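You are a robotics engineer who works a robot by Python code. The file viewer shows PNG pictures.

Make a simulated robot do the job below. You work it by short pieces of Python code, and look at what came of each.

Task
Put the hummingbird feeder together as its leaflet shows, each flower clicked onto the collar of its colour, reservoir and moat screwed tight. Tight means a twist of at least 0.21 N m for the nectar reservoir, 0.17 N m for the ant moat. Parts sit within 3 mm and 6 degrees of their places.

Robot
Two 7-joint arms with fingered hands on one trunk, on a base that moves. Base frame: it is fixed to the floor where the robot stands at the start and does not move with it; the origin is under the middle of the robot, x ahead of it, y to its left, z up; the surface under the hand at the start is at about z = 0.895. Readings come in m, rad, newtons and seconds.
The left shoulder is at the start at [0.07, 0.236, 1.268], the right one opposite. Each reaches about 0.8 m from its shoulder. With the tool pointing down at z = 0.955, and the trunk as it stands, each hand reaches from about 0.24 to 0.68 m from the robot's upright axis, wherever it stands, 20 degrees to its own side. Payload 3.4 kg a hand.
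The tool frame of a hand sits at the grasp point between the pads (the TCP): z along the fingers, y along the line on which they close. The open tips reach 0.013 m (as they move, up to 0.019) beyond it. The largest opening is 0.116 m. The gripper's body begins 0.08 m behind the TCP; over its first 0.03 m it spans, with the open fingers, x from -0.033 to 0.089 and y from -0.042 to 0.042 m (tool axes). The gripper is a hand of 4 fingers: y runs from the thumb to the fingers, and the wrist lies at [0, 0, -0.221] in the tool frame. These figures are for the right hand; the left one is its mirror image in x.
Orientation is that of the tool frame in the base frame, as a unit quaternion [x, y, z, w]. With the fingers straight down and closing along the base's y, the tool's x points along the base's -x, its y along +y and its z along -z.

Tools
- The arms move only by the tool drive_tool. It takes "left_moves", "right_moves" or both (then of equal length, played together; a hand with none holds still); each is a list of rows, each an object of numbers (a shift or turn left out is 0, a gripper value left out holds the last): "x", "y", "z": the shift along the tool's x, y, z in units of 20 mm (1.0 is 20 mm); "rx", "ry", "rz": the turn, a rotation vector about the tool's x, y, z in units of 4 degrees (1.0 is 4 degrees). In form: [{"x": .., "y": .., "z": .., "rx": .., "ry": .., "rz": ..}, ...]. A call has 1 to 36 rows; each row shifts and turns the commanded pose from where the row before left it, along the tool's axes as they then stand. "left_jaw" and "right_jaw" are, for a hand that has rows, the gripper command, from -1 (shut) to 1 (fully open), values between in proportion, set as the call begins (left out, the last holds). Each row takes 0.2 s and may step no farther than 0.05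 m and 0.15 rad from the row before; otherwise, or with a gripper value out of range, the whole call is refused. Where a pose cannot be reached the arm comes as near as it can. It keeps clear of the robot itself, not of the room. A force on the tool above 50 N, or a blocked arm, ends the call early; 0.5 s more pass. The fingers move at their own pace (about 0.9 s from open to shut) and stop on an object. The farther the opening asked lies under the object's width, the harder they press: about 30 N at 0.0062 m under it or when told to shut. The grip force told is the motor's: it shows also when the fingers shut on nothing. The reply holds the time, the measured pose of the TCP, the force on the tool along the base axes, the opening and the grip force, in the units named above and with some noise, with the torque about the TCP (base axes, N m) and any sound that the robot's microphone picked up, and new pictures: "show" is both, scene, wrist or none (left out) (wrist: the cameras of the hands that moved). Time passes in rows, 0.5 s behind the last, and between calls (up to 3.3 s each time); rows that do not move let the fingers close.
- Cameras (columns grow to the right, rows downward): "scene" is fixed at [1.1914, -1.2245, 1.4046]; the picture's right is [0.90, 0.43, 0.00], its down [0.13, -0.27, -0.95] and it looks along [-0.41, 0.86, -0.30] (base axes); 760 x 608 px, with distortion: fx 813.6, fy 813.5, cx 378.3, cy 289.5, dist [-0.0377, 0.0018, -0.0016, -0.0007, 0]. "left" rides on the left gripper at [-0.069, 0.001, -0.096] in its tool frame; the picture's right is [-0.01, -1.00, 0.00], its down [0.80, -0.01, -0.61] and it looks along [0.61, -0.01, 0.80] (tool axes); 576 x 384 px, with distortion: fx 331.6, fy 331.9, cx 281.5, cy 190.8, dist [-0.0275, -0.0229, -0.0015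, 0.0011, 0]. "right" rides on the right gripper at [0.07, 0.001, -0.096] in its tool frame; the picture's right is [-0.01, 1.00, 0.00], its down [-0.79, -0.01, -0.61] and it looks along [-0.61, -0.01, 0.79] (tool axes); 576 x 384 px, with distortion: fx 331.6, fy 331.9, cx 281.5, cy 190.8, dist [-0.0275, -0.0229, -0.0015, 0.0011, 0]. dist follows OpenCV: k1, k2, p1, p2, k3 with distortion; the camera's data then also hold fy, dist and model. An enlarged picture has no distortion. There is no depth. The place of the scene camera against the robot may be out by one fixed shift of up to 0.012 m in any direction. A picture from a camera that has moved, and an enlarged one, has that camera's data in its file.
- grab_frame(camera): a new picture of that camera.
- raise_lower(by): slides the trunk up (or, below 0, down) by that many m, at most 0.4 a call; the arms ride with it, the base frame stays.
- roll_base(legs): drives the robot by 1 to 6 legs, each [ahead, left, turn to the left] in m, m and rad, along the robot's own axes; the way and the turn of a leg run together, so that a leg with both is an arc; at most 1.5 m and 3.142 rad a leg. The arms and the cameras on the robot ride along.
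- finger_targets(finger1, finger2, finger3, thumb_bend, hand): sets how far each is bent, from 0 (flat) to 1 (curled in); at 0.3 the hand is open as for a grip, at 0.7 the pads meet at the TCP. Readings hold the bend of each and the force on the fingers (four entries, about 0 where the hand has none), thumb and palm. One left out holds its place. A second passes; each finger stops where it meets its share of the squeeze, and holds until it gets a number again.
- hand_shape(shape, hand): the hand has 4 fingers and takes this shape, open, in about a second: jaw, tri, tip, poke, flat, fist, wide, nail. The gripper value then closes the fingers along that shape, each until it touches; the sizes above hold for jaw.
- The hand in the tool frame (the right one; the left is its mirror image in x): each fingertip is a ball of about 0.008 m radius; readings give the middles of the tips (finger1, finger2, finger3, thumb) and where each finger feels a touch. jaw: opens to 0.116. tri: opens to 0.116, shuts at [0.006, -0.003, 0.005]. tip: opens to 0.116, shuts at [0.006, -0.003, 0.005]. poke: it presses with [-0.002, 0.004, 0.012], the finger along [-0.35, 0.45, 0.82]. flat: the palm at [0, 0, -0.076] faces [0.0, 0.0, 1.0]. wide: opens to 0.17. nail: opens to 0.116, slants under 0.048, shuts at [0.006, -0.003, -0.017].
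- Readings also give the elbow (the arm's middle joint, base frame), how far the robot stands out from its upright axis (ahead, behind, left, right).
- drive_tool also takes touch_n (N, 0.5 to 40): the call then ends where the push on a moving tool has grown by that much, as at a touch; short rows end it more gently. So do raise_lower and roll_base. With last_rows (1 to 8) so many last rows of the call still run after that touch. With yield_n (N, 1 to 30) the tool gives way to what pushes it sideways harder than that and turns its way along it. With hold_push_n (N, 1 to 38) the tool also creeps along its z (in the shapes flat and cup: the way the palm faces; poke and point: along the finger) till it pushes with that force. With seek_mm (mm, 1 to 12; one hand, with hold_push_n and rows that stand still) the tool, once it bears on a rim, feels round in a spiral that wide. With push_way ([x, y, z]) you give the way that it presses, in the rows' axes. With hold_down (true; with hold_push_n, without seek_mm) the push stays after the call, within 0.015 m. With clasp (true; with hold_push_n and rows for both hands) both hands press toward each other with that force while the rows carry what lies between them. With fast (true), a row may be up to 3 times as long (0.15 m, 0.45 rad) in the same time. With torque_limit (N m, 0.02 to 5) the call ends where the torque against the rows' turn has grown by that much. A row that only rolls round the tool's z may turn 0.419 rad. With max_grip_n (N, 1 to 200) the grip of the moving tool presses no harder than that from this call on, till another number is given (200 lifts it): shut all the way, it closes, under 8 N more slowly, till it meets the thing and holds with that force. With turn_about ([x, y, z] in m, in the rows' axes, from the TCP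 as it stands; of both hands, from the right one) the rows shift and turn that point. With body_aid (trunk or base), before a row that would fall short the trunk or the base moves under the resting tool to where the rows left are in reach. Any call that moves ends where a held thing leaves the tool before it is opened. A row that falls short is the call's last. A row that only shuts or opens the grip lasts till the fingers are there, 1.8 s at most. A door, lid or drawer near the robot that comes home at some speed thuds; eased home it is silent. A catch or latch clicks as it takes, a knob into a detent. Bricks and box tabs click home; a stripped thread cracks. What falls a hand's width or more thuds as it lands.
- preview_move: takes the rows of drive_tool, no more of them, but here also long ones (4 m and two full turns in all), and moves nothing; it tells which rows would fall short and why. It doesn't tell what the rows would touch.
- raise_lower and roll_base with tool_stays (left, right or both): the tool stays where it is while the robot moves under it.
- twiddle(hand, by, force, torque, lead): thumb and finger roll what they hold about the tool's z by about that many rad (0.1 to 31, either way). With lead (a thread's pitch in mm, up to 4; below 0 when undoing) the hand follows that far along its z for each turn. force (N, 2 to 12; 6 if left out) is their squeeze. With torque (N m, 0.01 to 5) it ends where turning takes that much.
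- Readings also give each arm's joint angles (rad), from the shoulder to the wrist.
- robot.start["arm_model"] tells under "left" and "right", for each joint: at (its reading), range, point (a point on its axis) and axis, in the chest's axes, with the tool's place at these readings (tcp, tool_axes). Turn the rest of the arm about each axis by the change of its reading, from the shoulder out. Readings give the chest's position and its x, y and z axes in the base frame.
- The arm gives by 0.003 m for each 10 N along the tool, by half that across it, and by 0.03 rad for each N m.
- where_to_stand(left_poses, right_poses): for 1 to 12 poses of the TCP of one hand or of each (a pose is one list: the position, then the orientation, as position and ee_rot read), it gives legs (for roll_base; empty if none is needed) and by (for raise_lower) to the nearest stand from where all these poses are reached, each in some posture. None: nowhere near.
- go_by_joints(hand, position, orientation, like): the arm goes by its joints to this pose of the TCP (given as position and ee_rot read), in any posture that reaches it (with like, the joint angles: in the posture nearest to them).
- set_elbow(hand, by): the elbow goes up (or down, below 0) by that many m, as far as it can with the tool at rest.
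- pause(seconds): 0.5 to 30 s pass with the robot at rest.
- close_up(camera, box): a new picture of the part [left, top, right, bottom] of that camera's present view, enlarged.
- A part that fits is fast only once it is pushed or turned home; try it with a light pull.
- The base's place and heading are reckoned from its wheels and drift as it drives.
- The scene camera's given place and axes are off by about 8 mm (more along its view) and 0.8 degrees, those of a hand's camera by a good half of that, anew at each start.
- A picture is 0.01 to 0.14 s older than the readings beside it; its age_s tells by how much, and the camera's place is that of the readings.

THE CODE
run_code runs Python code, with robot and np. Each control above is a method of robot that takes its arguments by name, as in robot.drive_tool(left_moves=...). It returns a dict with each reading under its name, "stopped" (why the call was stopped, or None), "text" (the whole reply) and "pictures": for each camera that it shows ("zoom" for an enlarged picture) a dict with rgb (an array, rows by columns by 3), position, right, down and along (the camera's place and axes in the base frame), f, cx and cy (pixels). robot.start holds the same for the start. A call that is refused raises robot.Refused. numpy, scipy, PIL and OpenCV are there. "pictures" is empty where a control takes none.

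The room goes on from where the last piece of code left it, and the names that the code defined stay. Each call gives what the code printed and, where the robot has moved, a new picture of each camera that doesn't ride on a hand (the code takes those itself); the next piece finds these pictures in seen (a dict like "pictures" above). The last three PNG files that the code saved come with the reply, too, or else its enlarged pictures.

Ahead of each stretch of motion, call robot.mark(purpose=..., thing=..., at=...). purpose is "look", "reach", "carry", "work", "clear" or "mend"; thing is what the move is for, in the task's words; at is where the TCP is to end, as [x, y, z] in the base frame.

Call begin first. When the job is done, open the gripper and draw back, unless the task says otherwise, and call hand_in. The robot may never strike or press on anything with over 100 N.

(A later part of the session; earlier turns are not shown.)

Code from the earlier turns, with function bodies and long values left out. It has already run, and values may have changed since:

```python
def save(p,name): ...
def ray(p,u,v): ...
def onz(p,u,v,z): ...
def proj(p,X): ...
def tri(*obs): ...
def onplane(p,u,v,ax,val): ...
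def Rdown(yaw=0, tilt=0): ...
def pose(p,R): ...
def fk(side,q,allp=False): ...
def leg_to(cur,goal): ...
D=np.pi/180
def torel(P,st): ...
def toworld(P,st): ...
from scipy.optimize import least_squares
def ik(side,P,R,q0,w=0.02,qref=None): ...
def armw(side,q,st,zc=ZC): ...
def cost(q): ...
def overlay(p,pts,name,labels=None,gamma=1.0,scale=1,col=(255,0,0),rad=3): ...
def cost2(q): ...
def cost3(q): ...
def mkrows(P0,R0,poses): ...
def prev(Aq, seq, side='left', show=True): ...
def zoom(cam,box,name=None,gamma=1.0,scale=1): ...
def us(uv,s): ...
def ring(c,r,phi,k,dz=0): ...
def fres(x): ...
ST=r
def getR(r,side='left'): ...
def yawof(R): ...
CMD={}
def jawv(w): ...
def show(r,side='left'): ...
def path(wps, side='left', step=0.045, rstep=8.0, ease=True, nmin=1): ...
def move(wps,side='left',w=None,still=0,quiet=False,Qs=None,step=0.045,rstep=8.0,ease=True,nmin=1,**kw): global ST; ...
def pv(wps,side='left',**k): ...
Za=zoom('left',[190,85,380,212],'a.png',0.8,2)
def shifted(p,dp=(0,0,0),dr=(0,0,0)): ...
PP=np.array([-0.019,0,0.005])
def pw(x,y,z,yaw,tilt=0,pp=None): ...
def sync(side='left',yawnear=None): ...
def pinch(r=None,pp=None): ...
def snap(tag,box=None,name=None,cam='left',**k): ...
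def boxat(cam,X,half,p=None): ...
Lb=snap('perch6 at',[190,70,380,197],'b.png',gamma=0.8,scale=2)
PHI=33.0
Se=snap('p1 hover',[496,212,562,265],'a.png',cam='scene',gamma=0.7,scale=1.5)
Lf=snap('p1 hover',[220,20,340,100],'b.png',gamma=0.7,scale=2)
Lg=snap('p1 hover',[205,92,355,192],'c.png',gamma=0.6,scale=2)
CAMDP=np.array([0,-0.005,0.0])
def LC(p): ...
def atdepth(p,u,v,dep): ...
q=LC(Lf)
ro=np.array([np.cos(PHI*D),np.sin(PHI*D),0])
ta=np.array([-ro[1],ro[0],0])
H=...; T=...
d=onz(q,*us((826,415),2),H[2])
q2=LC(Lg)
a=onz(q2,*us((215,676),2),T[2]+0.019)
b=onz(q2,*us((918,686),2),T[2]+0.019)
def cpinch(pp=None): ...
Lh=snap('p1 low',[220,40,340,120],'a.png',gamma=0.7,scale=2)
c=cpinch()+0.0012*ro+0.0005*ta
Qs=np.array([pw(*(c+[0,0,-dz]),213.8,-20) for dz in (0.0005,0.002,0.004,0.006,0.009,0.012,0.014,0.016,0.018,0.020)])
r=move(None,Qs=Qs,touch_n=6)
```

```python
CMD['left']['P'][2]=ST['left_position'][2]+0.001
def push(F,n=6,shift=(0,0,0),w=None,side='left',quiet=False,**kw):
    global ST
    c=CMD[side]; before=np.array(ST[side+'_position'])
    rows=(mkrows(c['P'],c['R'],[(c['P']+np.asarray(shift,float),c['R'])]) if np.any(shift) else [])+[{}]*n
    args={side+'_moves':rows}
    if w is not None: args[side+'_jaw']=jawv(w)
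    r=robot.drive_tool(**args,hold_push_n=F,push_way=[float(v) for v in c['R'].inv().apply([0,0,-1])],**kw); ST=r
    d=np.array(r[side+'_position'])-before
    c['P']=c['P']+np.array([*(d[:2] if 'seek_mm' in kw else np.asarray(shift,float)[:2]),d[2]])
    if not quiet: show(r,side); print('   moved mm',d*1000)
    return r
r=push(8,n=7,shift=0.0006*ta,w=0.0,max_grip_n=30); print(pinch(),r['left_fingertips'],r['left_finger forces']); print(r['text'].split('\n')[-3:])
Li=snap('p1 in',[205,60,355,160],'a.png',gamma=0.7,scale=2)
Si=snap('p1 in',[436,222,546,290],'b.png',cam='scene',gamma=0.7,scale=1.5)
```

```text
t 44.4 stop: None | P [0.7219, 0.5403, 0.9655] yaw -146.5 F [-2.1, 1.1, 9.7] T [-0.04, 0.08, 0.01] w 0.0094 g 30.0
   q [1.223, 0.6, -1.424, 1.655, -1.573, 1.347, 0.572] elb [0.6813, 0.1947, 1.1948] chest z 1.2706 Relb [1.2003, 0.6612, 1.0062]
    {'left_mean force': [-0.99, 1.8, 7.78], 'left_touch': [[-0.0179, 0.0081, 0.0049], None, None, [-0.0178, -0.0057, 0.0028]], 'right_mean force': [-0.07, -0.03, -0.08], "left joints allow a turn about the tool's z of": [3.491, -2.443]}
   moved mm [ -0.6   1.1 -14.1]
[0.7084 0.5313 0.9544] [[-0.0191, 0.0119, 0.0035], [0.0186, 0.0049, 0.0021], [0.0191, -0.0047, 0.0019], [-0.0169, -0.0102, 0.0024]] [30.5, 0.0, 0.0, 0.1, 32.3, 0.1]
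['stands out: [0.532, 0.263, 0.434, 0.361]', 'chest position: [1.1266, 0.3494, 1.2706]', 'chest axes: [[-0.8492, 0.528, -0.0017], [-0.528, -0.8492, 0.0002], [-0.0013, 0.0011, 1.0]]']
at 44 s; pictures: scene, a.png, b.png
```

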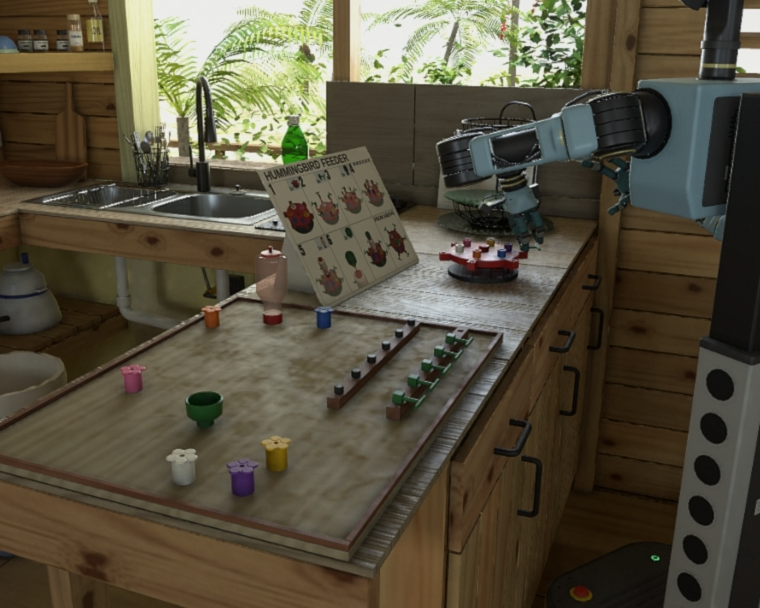

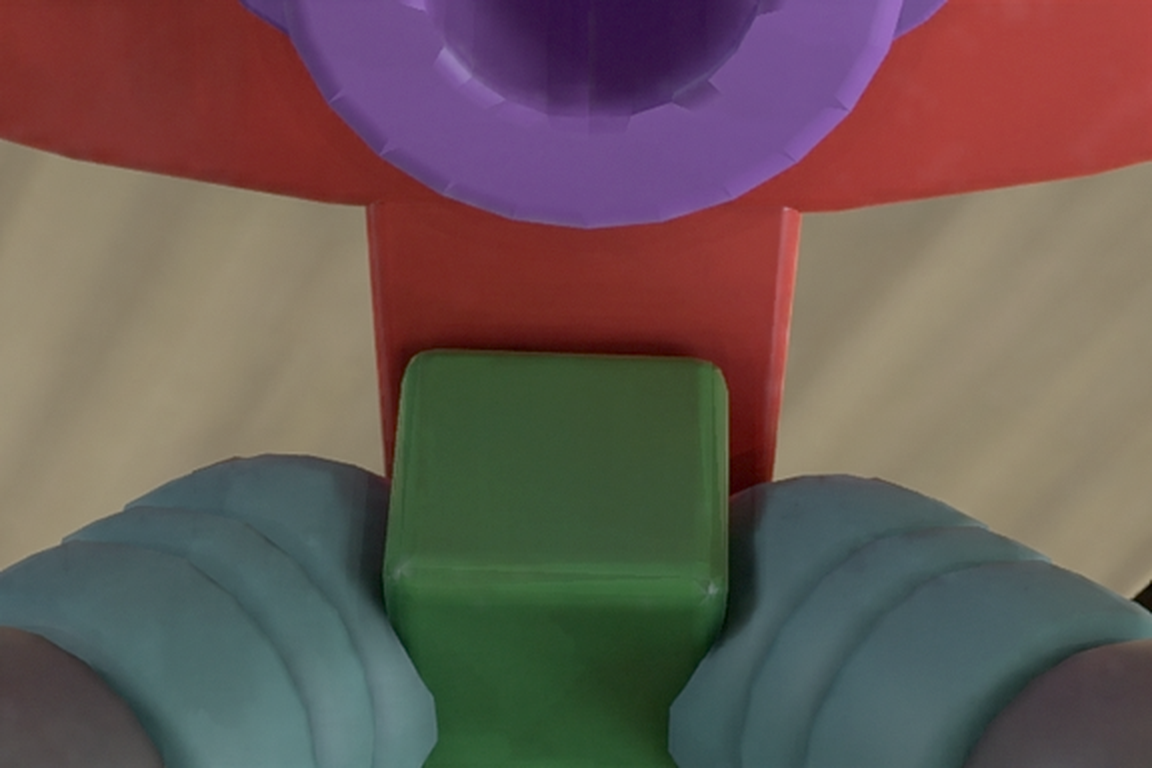

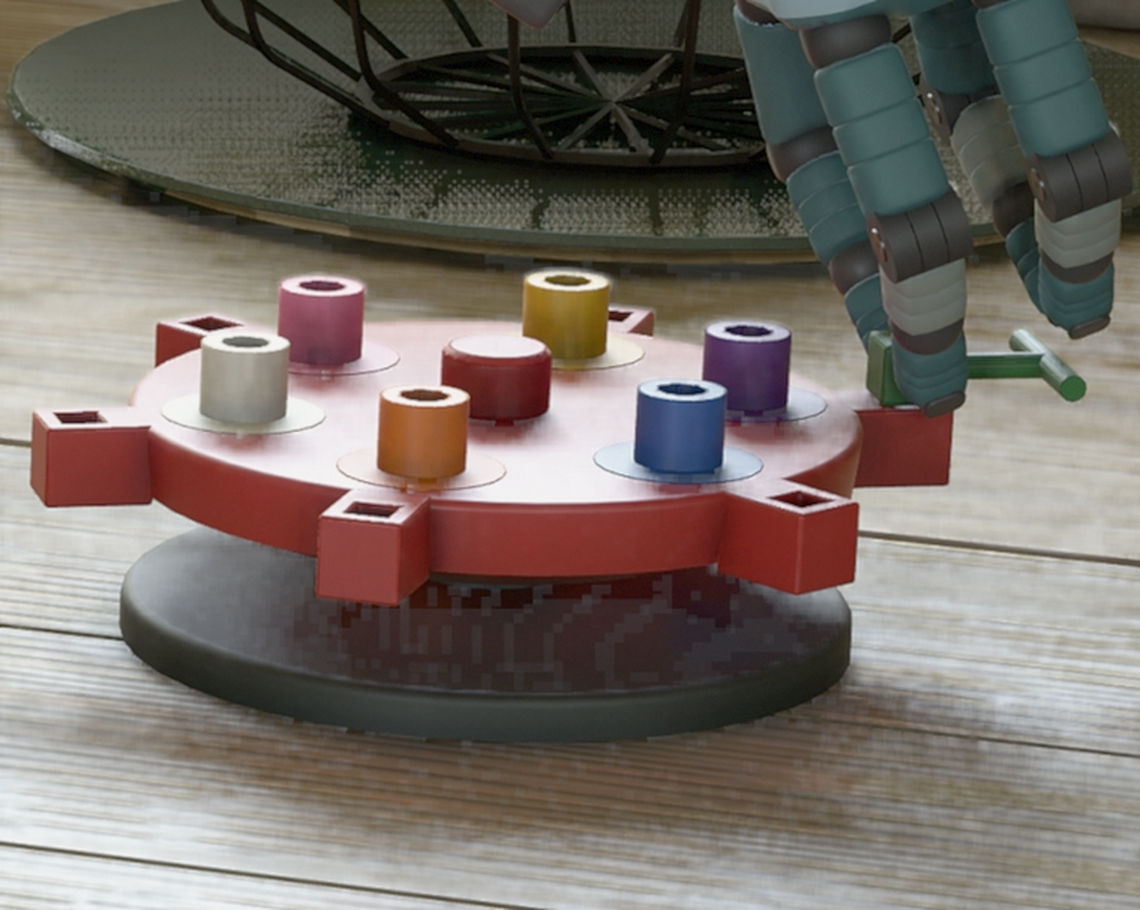

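```python
Si=snap('p1 in',[511,240,541,264],'a.png',cam='scene',gamma=0.6,scale=1.3)
Ri=snap('p1 in',boxat('right',H+[0,0,0.005],40),'b.png',cam='right',gamma=0.7,scale=2)
print(ST['text'])
```

```text
time: 44.4
left_position: [0.7219, 0.5403, 0.9655]
left_ee_rot: [0.943, 0.284, 0.164, -0.049]
left_contact_force: [-2.1, 1.1, 9.7]
left_mean force: [-0.99, 1.8, 7.78]
left_wrist_torque: [-0.04, 0.08, 0.01]
left_grip_width: 0.0094
left_gripper_force: 30.0
left_shape: tip
left_bend: [0.67, 0.72, 0.72, 0.67]
left_finger forces: [30.5, 0.0, 0.0, 0.1, 32.3, 0.1]
left_fingertips: [[-0.0191, 0.0119, 0.0035], [0.0186, 0.0049, 0.0021], [0.0191, -0.0047, 0.0019], [-0.0169, -0.0102, 0.0024]]
left_touch: [[-0.0179, 0.0081, 0.0049], -, -, [-0.0178, -0.0057, 0.0028]]
left_joint angles: [1.223, 0.6, -1.424, 1.655, -1.573, 1.347, 0.572]
left_elbow: [0.6813, 0.1947, 1.1948]
right_position: [0.8576, 0.6283, 1.1011]
right_ee_rot: [0.561, -0.39, 0.111, 0.722]
right_contact_force: [-0.9, 0.4, 0.5]
right_mean force: [-0.07, -0.03, -0.08]
right_wrist_torque: [0.02, 0.0, 0.01]
right_grip_width: 0.1157
right_gripper_force: 0.0
right_shape: jaw
right_bend: [0.3, 0.3, 0.3, 0.3]
right_finger forces: [0.0, 0.0, 0.0, 0.0, 0.1, 0.0]
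right_fingertips: [[0.0189, 0.0656, 0.0045], [-0.0182, 0.0664, 0.0048], [-0.019, -0.0661, 0.0051], [0.0188, -0.066, 0.0048]]
right_joint angles: [0.026, 0.241, 0.089, 1.894, -1.215, 1.651, 2.697]
right_elbow: [1.2003, 0.6612, 1.0062]
left joints allow a turn about the tool's z of: [3.491, -2.443]
trunk travel left (down, up): [-0.778, 0.162]
robot x, y, heading: [1.1328, 0.3475, 2.587]
stands out: [0.532, 0.263, 0.434, 0.361]
chest position: [1.1266, 0.3494, 1.2706]
chest axes: [[-0.8492, 0.528, -0.0017], [-0.528, -0.8492, 0.0002], [-0.0013, 0.0011, 1.0]]
at 44 s; pictures: a.png, b.png
```

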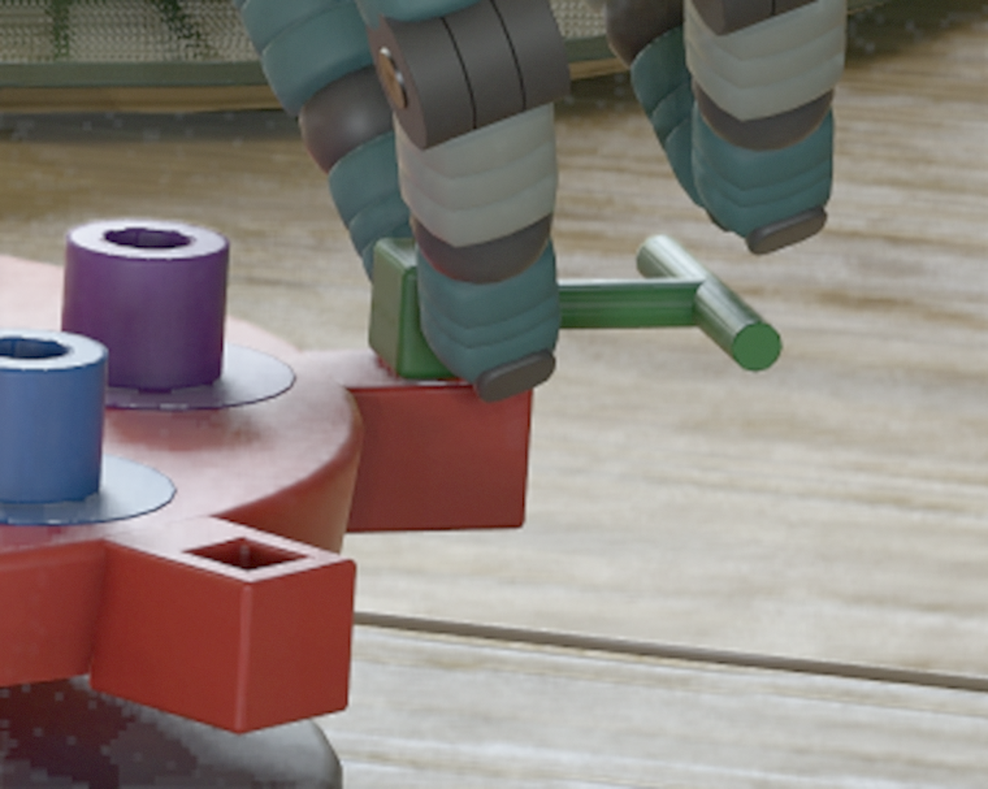

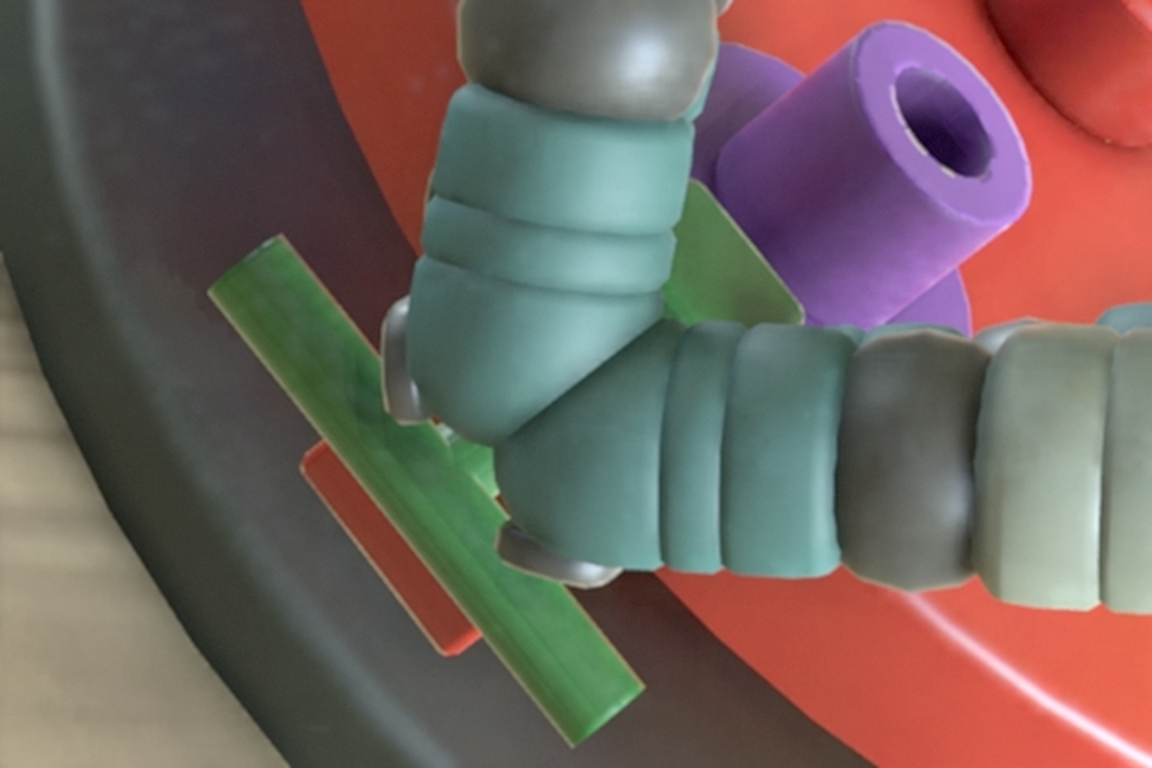

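```python
r=push(14,n=4); z_in=pinch()[2]; print(pinch())
Sj=snap('p1 pushed',[436,222,546,290],'a.png',cam='scene',gamma=0.7,scale=1.5)
c=cpinch()
Qs=np.array([pw(*(c+[0,0,dz]),CMD['left']['yaw'],-20) for dz in (0.002,0.004,0.005)])
r=move(None,Qs=Qs,still=3); print(pinch(),r['left_fingertips'])
Li=snap('p1 pull',[205,60,355,160],'b.png',gamma=0.7,scale=2)
Si=snap('p1 pull',[511,240,541,264],'c.png',cam='scene',gamma=0.6,scale=1.3)
```

```text
t 45.4 stop: None | P [0.7222, 0.5396, 0.9651] yaw -146.4 F [-2.0, 1.7, 13.4] T [-0.15, 0.14, -0.01] w 0.0097 g 29.9
   q [1.222, 0.6, -1.426, 1.655, -1.574, 1.347, 0.572] elb [0.6801, 0.1937, 1.1935] chest z 1.2707 Relb [1.2003, 0.6612, 1.0062]
    {'left_mean force': [-1.46, 1.16, 11.66], 'left_touch': [[-0.0188, 0.0072, 0.0039], None, None, [-0.0179, -0.0077, 0.0037]], 'right_mean force': [0.24, -0.11, -0.34], "left joints allow a turn about the tool's z of": [3.491, -2.443]}
   moved mm [ 0.3 -0.7 -0.4]
[0.7087 0.5306 0.954 ]
t 46.6 stop: None | P [0.7227, 0.5404, 0.9662] yaw -146.5 F [-2.1, 2.1, 4.8] T [-0.05, 0.07, -0.09] w 0.0096 g 29.5
   q [1.222, 0.604, -1.422, 1.662, -1.573, 1.347, 0.574] elb [0.6826, 0.1916, 1.194] chest z 1.2707 Relb [1.2003, 0.6612, 1.0062]
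    {'left_mean force': [-1.8, 1.89, 4.62], 'left_touch': [[-0.0189, 0.0067, 0.0038], None, None, [-0.0197, -0.0073, 0.004]], 'right_mean force': [0.05, 0.11, 0.17], "left joints allow a turn about the tool's z of": [3.491, -2.443]}
   err mm [ 2.7127  0.5338 -4.9   ] deg [-0.0502  0.1353 -0.2731] rows 6
[0.7092 0.5315 0.955 ] [[-0.0191, 0.0119, 0.0035], [0.0186, 0.0049, 0.0021], [0.0191, -0.0047, 0.0019], [-0.0187, -0.0109, 0.0029]]
at 47 s; pictures: scene, a.png, b.png, c.png
```

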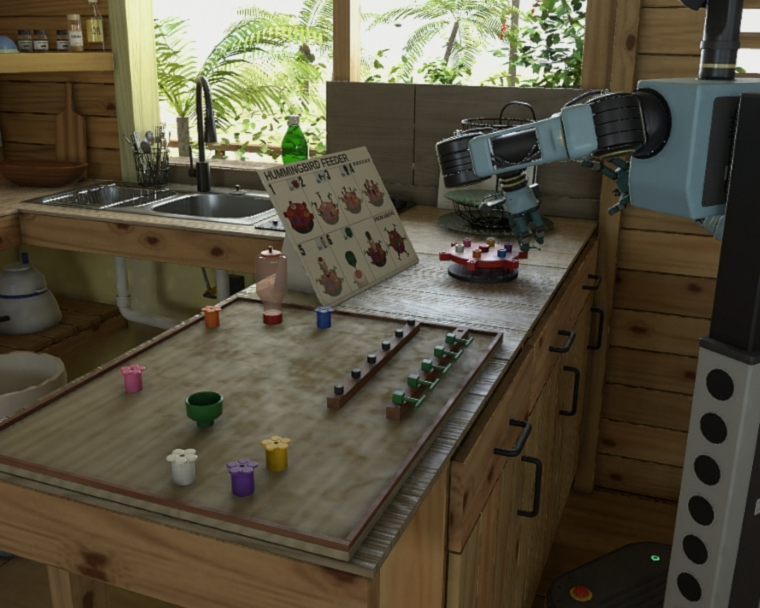

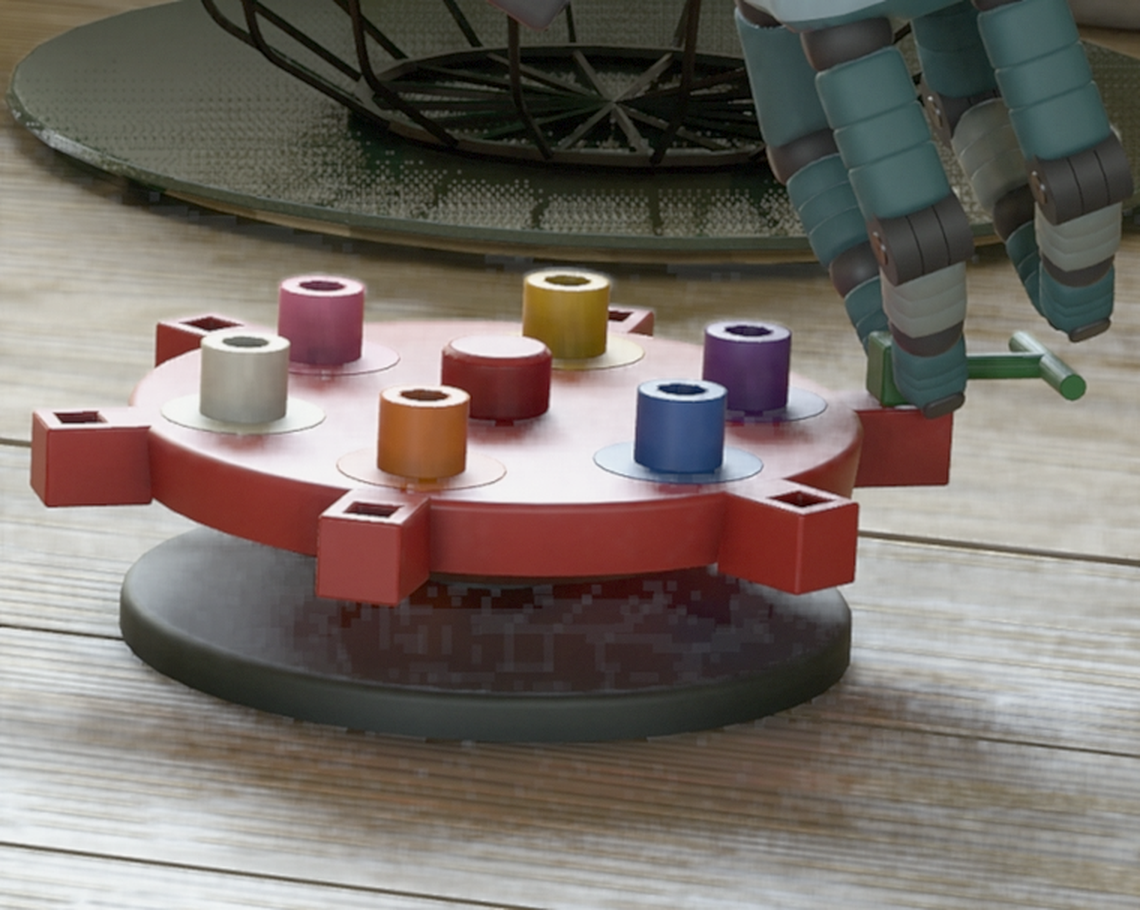

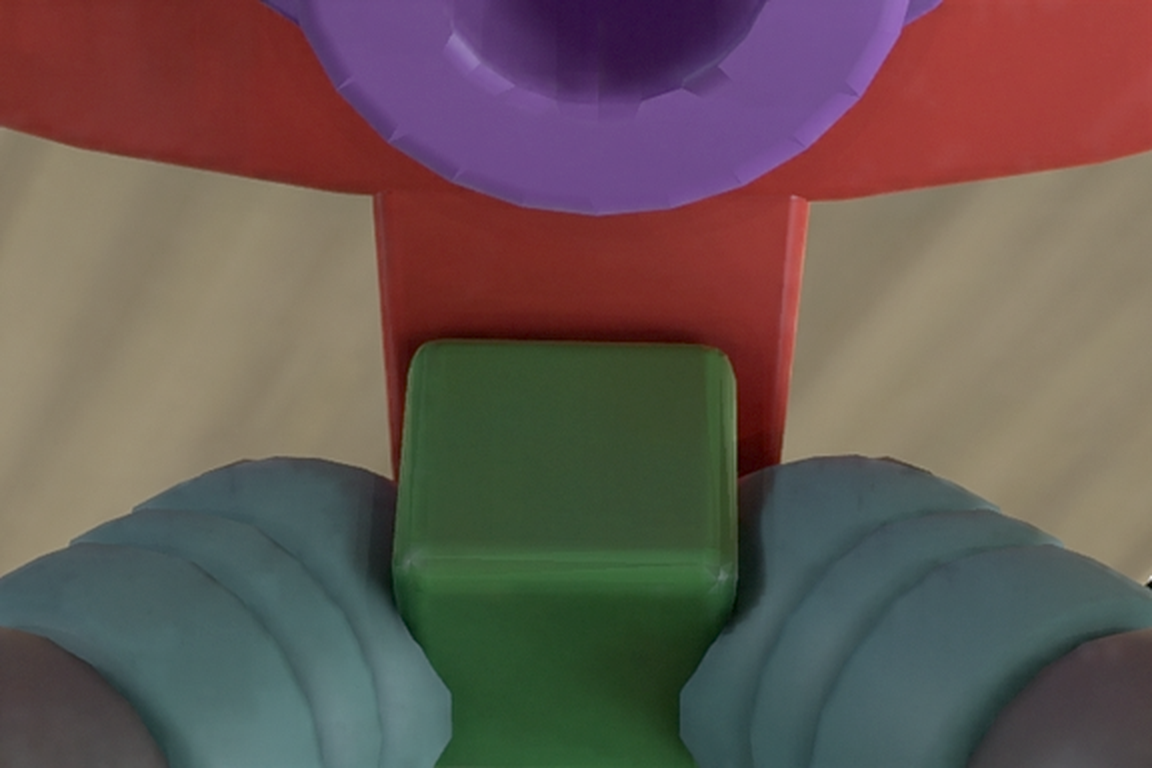

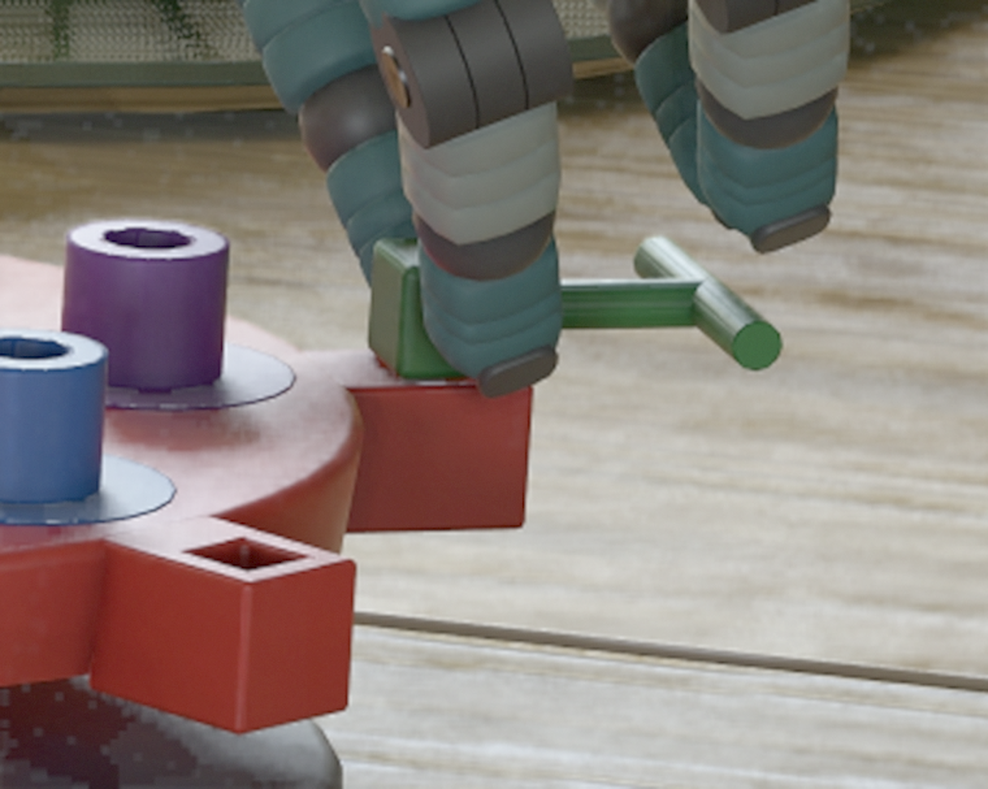

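```python
c=cpinch()
Qs=np.array([pw(*(c+[0,0,dz]),CMD['left']['yaw'],-20) for dz in (0.0025,0.0045)])
r=move(None,Qs=Qs,still=3); print(pinch(),r['left_fingertips'])
Li=snap('p1 pull',[205,60,355,160],'b.png',gamma=0.7,scale=2)
Si=snap('p1 pull',[511,240,541,264],'c.png',cam='scene',gamma=0.6,scale=1.3)
```

```text
t 47.7 stop: None | P [0.7222, 0.5396, 0.9694] yaw -146.3 F [-0.4, 1.9, -0.9] T [0.06, -0.03, -0.03] w 0.0096 g 30.4
   q [1.225, 0.607, -1.419, 1.665, -1.566, 1.353, 0.576] elb [0.6842, 0.1926, 1.192] chest z 1.2707 Relb [1.2003, 0.6612, 1.0062]
    {'left_mean force': [-0.25, 1.16, -0.56], 'left_touch': [[-0.019, 0.0085, 0.0041], None, None, [-0.0192, -0.0065, 0.0037]], 'right_mean force': [-0.32, 0.12, 0.31], "left joints allow a turn about the tool's z of": [3.491, -2.443]}
   err mm [ 2.2127 -0.2662 -6.2   ] deg [-0.1444 -0.0113 -0.1898] rows 5
[0.7088 0.5306 0.9582] [[-0.0191, 0.0119, 0.0035], [0.0186, 0.0049, 0.0021], [0.0191, -0.0047, 0.0019], [-0.0187, -0.0109, 0.0029]]
at 48 s; pictures: scene, b.png, c.png
```

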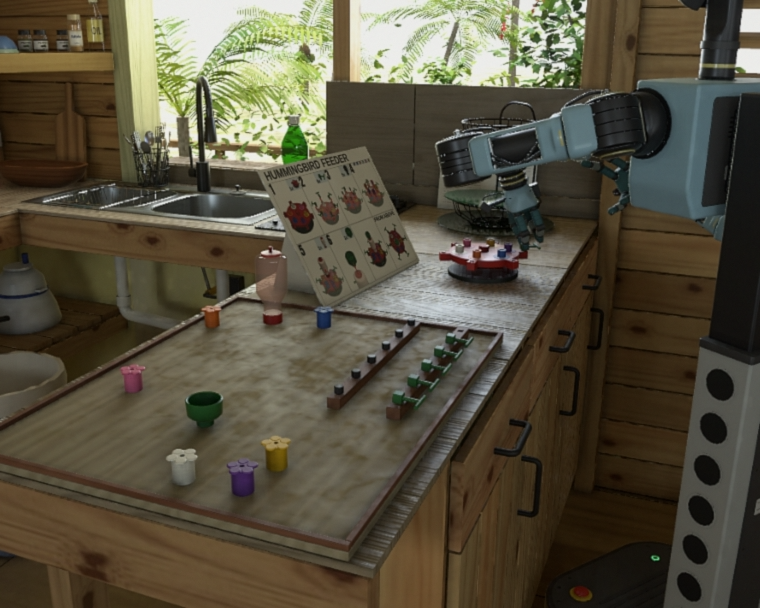

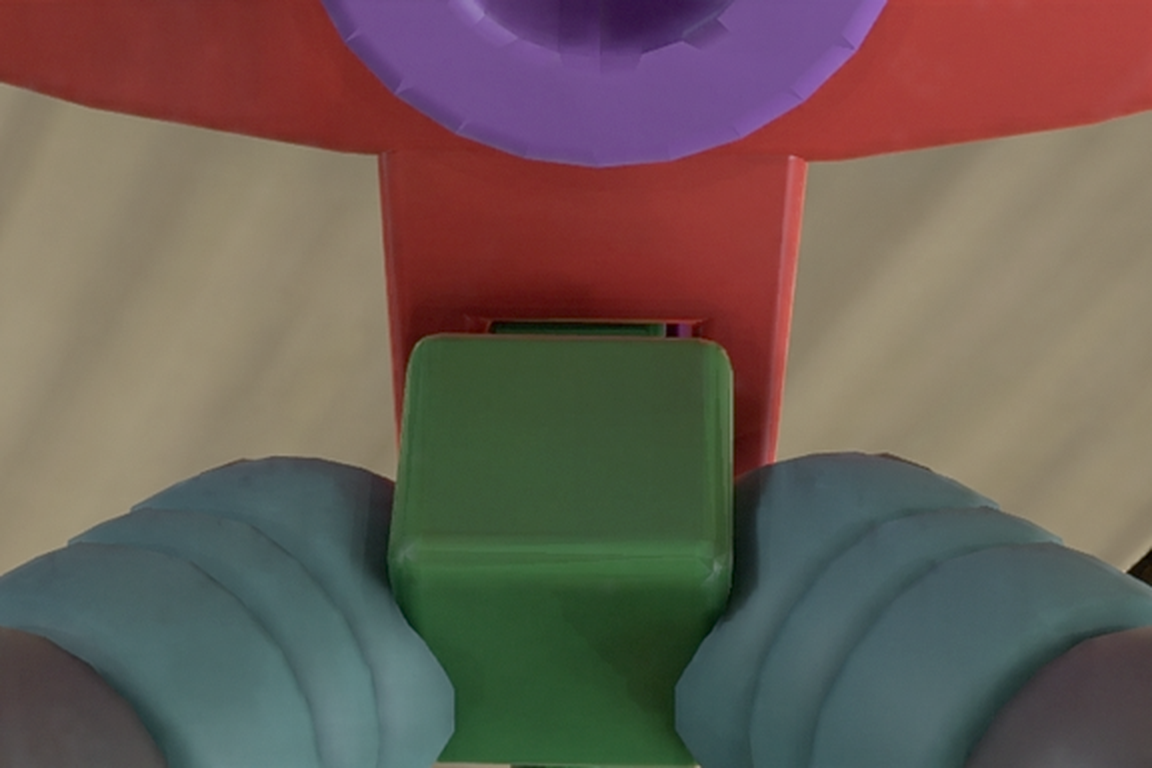

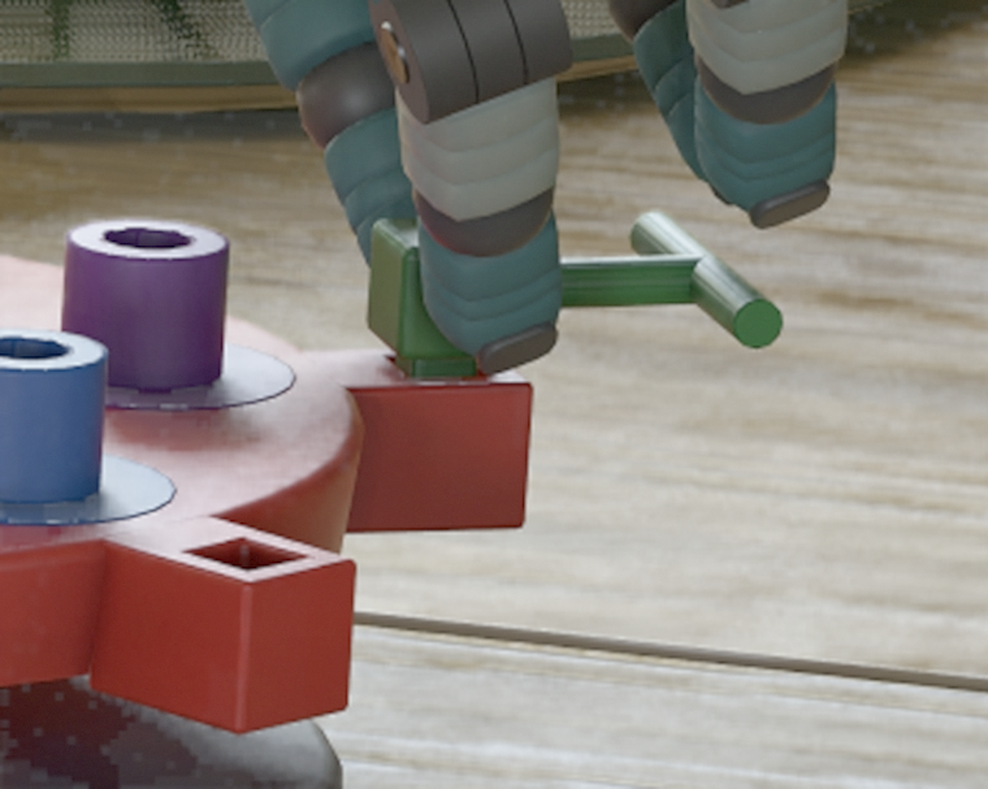

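```python
r=push(24,n=7,shift=0.0003*ta); print(pinch()); print([l for l in r['text'].split('\n') if not l.startswith(('left_','right_'))])
Si=snap('p1 push2',[511,240,541,264],'c.png',cam='scene',gamma=0.6,scale=1.3)
```

```text
t 49.5 stop: None | P [0.7235, 0.5407, 0.9627] yaw -146.4 F [0.4, 0.0, 23.6] T [-0.31, 0.27, 0.01] w 0.0104 g 30.0
   q [1.218, 0.593, -1.428, 1.642, -1.58, 1.346, 0.567] elb [0.683, 0.1932, 1.1926] chest z 1.2712 Relb [1.1988, 0.6612, 1.006]
    {'left_mean force': [0.21, 0.65, 19.35], 'left_touch': [[-0.0187, 0.0072, 0.0034], None, None, [-0.0185, -0.0061, 0.0028]], 'right_mean force': [0.09, -0.08, -0.2], "left joints allow a turn about the tool's z of": [3.491, -2.443]}
   moved mm [ 1.3  1.1 -6.7]
[0.71   0.5317 0.9517]
['time: 49.5', "left joints allow a turn about the tool's z of: [3.491, -2.443]", 'trunk travel left (down, up): [-0.778, 0.162]', 'robot x, y, heading: [1.1328, 0.3475, 2.587]', 'stands out: [0.531, 0.263, 0.432, 0.361]', 'chest position: [1.1303, 0.348, 1.2712]', 'chest axes: [[-0.8492, 0.5281, 0.0001], [-0.5281, -0.8492, 0.0007], [0.0004, 0.0005, 1.0]]']
at 50 s; pictures: scene, c.png
```

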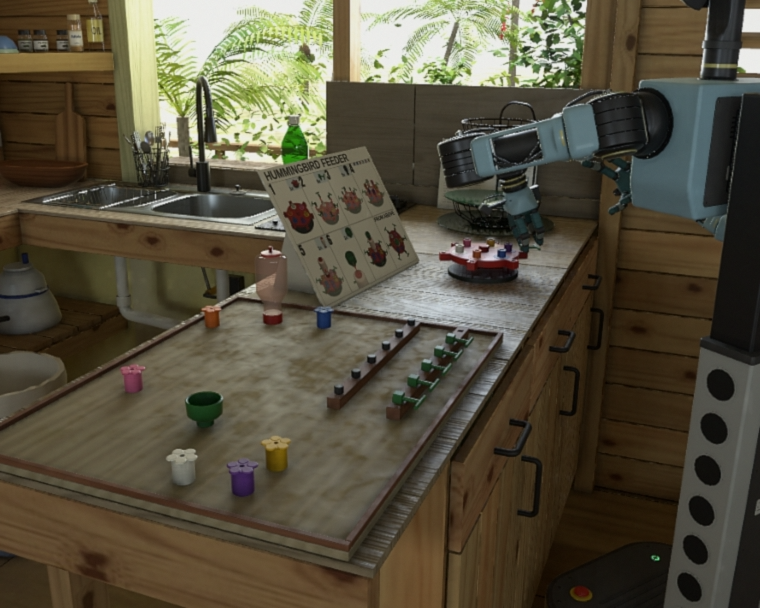

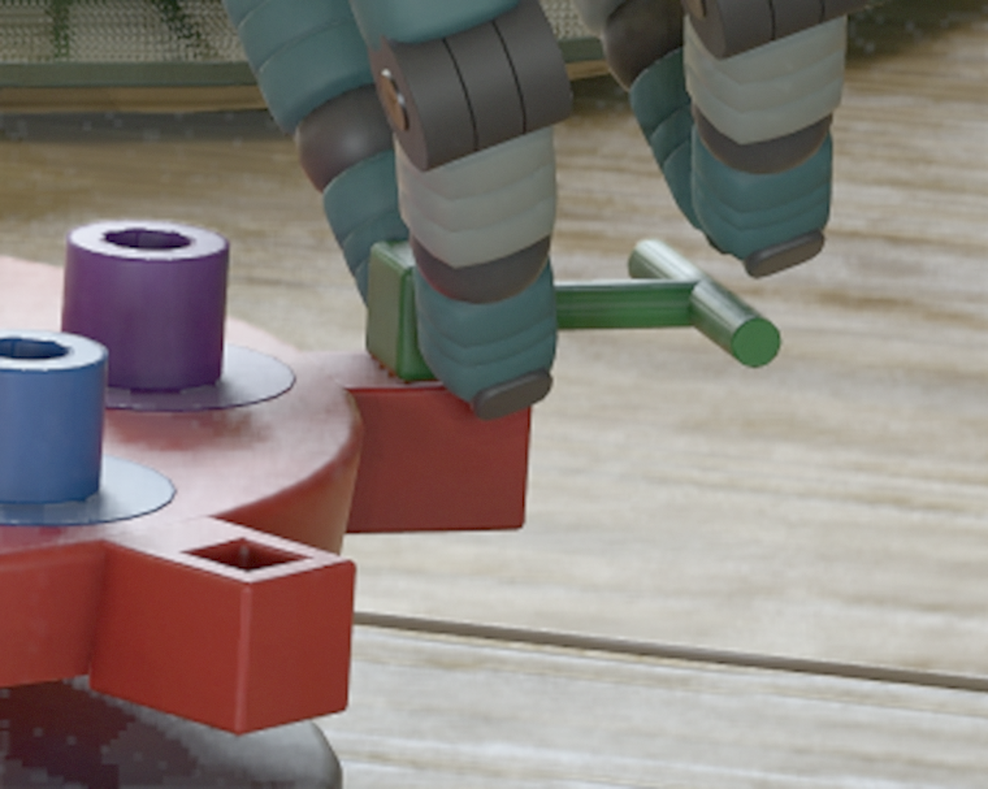

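```python
c=cpinch()
Qs=np.array([pw(*(c+[0,0,dz]),CMD['left']['yaw'],-20) for dz in (0.005,0.010,0.013,0.0145)])
r=move(None,Qs=Qs,still=3); print(pinch(),r['left_fingertips'])
Si=snap('p1 pull2',[511,240,541,264],'c.png',cam='scene',gamma=0.6,scale=1.3)
```

```text
t 51.0 stop: None | P [0.7212, 0.5403, 0.9686] yaw -146.5 F [-0.7, 2.6, -1.3] T [0.05, 0.02, -0.05] w 0.0099 g 29.7
   q [1.222, 0.606, -1.419, 1.662, -1.569, 1.351, 0.572] elb [0.6823, 0.1917, 1.1951] chest z 1.271 Relb [1.2011, 0.6628, 1.0085]
    {'left_mean force': [-0.87, 2.31, -1.14], 'left_touch': [[-0.0194, 0.0078, 0.0042], None, None, [-0.0188, -0.0059, 0.0032]], 'right_mean force': [-0.01, 0.28, 0.03], "left joints allow a turn about the tool's z of": [3.491, -2.443]}
   err mm [  1.3761   0.1822 -14.8   ] deg [-0.0174  0.0273 -0.2788] rows 7
[0.7077 0.5314 0.9574] [[-0.0194, 0.0119, 0.0033], [0.0186, 0.0049, 0.0021], [0.0191, -0.0049, 0.0017], [-0.019, -0.0103, 0.0028]]
at 51 s; pictures: scene, c.png
```

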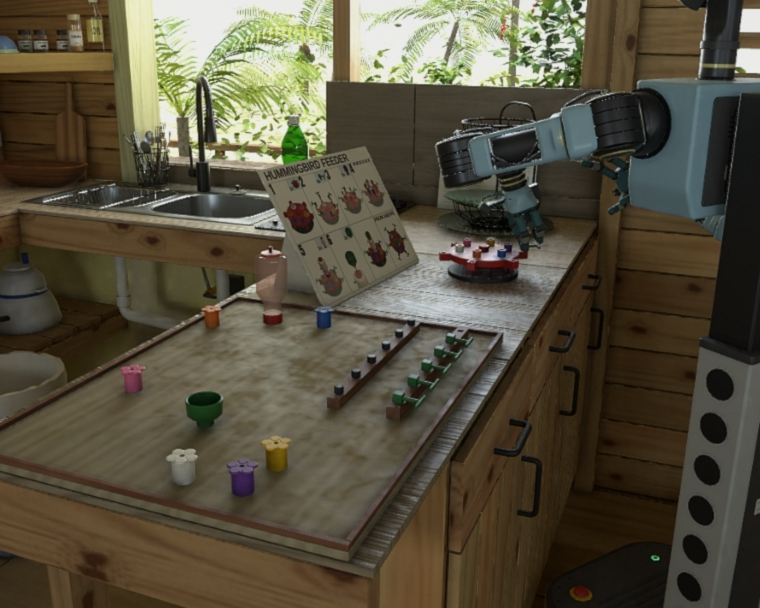

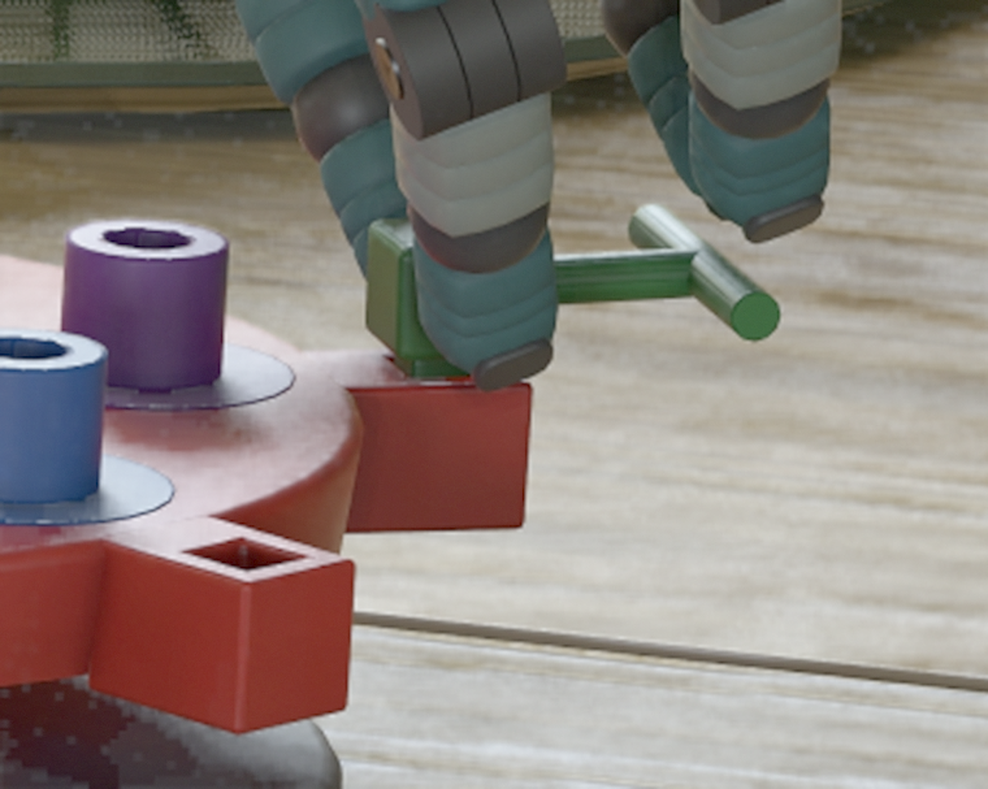

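```python
from scipy import ndimage as ndi
def hsv(p):
    a=ndi.gaussian_filter(np.asarray(p['rgb']).astype(float),(0.7,0.7,0)); return a
def greenness(a): return (a[...,1]-np.maximum(a[...,0],a[...,2]))/(a.sum(-1)/3+8)
def redness(a): return (a[...,0]-a[...,1])/(a.sum(-1)/3+8)
def cross(v,i0,step,th):
    i=int(i0)
    while 0<=i+step<len(v) and v[i+step]>th: i+=step
    if not 0<=i+step<len(v): return np.nan
    return i+step*(v[i]-th)/(v[i]-v[i+step])
def green_top(p,uv):
    # top edge centre of the green blob at uv, and its width a little below
    g=greenness(hsv(p)); u,v=int(uv[0]),int(uv[1]); th=0.45*np.median(g[v-3:v+4,u-3:u+4]); assert th>0.05
    for it in range(2):
        top=np.median([cross(g[:,u+d],v,-1,th) for d in range(-8,9,2)])
        k=p['f']/1592; rows=np.arange(int(top+14*k),int(top+34*k))
        l=np.median([cross(g[r],u,-1,th) for r in rows]); rr=np.median([cross(g[r],u,1,th) for r in rows])
        u=int((l+rr)/2)
    return (l+rr)/2,top,rr-l
def cube_in_rack(p,guess):
    q=LC(p); u,v,w=green_top(p,proj(q,guess))
    return onz(q,u,v,0.925),w*((onz(q,u,v,0.925)-q['position'])@q['along'])/p['f']
for p in (Za,Lb): print(cube_in_rack(p,[0.741,0.024,0.932]))
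def socket_meas(p,Hg,phi):
    q=LC(p); a=hsv(p); R_=redness(a); ro=np.array([np.cos(phi*D),np.sin(phi*D),0])
    u,v=proj(q,Hg-0.0095*ro); u,v=int(u),int(max(v,6)); k=p['f']/1592
    th=0.5*np.median(R_[v-3:v+4,u-3:u+4]); 
    br=a[...,0]; 
    for it in range(2):
        b0=np.median(br[v-3:v+4,u-3:u+4]); vh=np.median([cross(br[:,u+d],v,1,0.6*b0) for d in range(-16,17,4)])
        rows=np.arange(max(int(vh-38*k),0),int(vh-8*k))
        l=np.array([cross(R_[r],u,-1,th) for r in rows]); rr=np.array([cross(R_[r],u,1,th) for r in rows])
        l=np.polyval(np.polyfit(rows,l,1),vh); rr=np.polyval(np.polyfit(rows,rr,1),vh); u=int((l+rr)/2); v=int(max(vh-22*k,4))
    return (l+rr)/2,vh,rr-l
for p in (Lf,Lh):
    u,v,w=socket_meas(p,H,PHI); q=LC(p); X=onz(q,u,v,0.9435); dep=(X-q['position'])@q['along']
    Tg=np.array(p['ST']['left_position'])+getR(p['ST']).apply([-0.031,0.0026,0.022])
    u2,v2,w2=green_top(p,proj(q,Tg)); T=atdepth(q,u2,v2,0.1207); X2=atdepth(q,u,v,0.0183*p['f']/w)
    print((u,v,w),X,'lugw',w*dep/p['f'],'| peg',(u2,v2,w2),w2*0.1207/p['f'],'d',(X-T)@ro,(X-T)@ta,(X-T)[2],'d2',(X2-T)@ro,(X2-T)@ta,(X2-T)[2])
sync()
def cat(*parts,side='left'):
    # parts: (waypoints, options); joined into one list of rows
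    c0=dict(CMD[side]); out=[]
    for wps,o in parts:
        if wps=='still':
            c=CMD[side]; Q=np.array([[*c['P'],c['yaw'],c['tilt']]]*o)
        else: Q=path(wps,side,**o)
        out.append(Q); CMD[side]=dict(P=Q[-1][:3],R=Rdown(*Q[-1][3:]),yaw=Q[-1][3],tilt=Q[-1][4])
    CMD[side]=c0; return np.vstack(out)
def check(Qs,side='left'):
    c=CMD[side]; t=''
    t=robot.preview_move(**{side+'_moves':mkrows(c['P'],c['R'],[(q[:3],Rdown(q[3],q[4])) for q in Qs])})['text'].split('\n')[0]
    assert t.startswith('every'),t
RACKDIR=np.array([np.cos(274.6*D),np.sin(274.6*D),0]); G6=np.array([0.7490,0.0251,0.9342])
def pgrip(i): return G6+RACKDIR*0.0608*i
robot.mark(purpose='work',thing='perch',at=[0.722,0.540,0.965])
c=cpinch(); r=move([pw(*(c+[0,0.0005,-0.0042]),CMD['left']['yaw'],-20)],still=1)
def leave_to(wps,w,up=0.03,nstill=2,**k):
    c=cpinch(); y=CMD['left']['yaw']; t=CMD['left']['tilt']
    Qs=cat(('still',nstill),([pw(*(c+[0,0,up]),y,t)]+wps,k)); check(Qs)
    return move(None,Qs=Qs,w=w,still=2)
g=pgrip(1); robot.mark(purpose='reach',thing='perch',at=[float(v) for v in pw(*g,184.6,-20)[:3]])
r=leave_to([pw(0.72,0.30,1.02,200,-20),pw(g[0]-0.003,g[1]+0.03,0.99,186,-20),pw(g[0],g[1],0.952,184.6,-20)],0.034); print(pinch())
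Lk=snap('perch5 hover',[190,30,380,157],'a.png',gamma=0.8,scale=2); print(cube_in_rack(Lk,g+[-0.008,0,-0.002]))
Si=snap('p1 done',[436,222,546,290],'b.png',cam='scene',gamma=0.7,scale=1.5)
```

```text
(array([0.7402, 0.0237, 0.925 ]), np.float64(0.013724712497427424))
(array([0.7416, 0.0234, 0.925 ]), np.float64(0.013681220847808147))
(np.float64(312.02987250200084), np.float64(71.34675934894355), np.float64(217.88022263416852)) [0.7053 0.5257 0.9435] lugw 0.017979787130225775 | peg (np.float64(287.48167029391533), np.float64(286.27003787723436), np.float64(104.62543742843619)) 0.008067133191268843 d -0.004039929718810821 0.0018706576557109954 -0.021906825703220667 d2 -0.0026962077688550065 0.0018989169741424903 -0.024068858071592425
(np.float64(296.06808604375135), np.float64(157.01035489327128), np.float64(230.95191320180308)) [0.7054 0.5286 0.9435] lugw 0.018106136110507758 | peg (np.float64(287.4624017726775), np.float64(191.33083795959533), np.float64(105.05044922577977)) 0.008046445755522031 d 0.0004046848207297812 0.0006422509329414563 -0.004604321115629029 d2 0.0012623902540847866 0.0006582969328602657 -0.005716701310067074
t 51.6 stop: None | P [0.7211, 0.5398, 0.9654] yaw -146.4 F [0.7, 2.0, 0.5] T [0.03, -0.03, 0.0] w 0.0099 g 30.0
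   q [1.218, 0.602, -1.421, 1.655, -1.573, 1.347, 0.567] elb [0.684, 0.194, 1.1926] chest z 1.2702 Relb [1.2011, 0.6628, 1.0085]
    {'left_touch': [[-0.0189, 0.0081, 0.0048], None, None, [-0.0191, -0.006, 0.0031]], "left joints allow a turn about the tool's z of": [3.491, -2.443]}
   err mm [-0.0947 -0.9966  0.9909] deg [-0.0363  0.0216  0.108 ] rows 2
t 57.3 stop: None | P [0.7719, -0.036, 0.9637] yaw -175.1 F [-0.9, 0.5, -0.2] T [0.0, 0.02, -0.03] w 0.0349 g 0.0
   q [1.124, 2.302, -1.733, 2.058, -1.405, 1.326, -1.26] elb [0.9541, -0.0818, 1.3359] chest z 1.2711 Relb [1.1981, 0.6593, 1.0075]
    {'left_mean force': [0.16, 0.03, -0.1], 'right_mean force': [0.02, 0.12, -0.24], "left joints allow a turn about the tool's z of": [1.745, -4.363]}
   err mm [ 1.9318 -1.7906  0.5032] deg [-0.1608  0.0507  0.2606] rows 20
[ 0.7558 -0.0374  0.9525]
(array([ 0.7457, -0.0377,  0.925 ]), np.float64(0.013731061273402742))
at 57 s; pictures: scene, a.png, b.png
```

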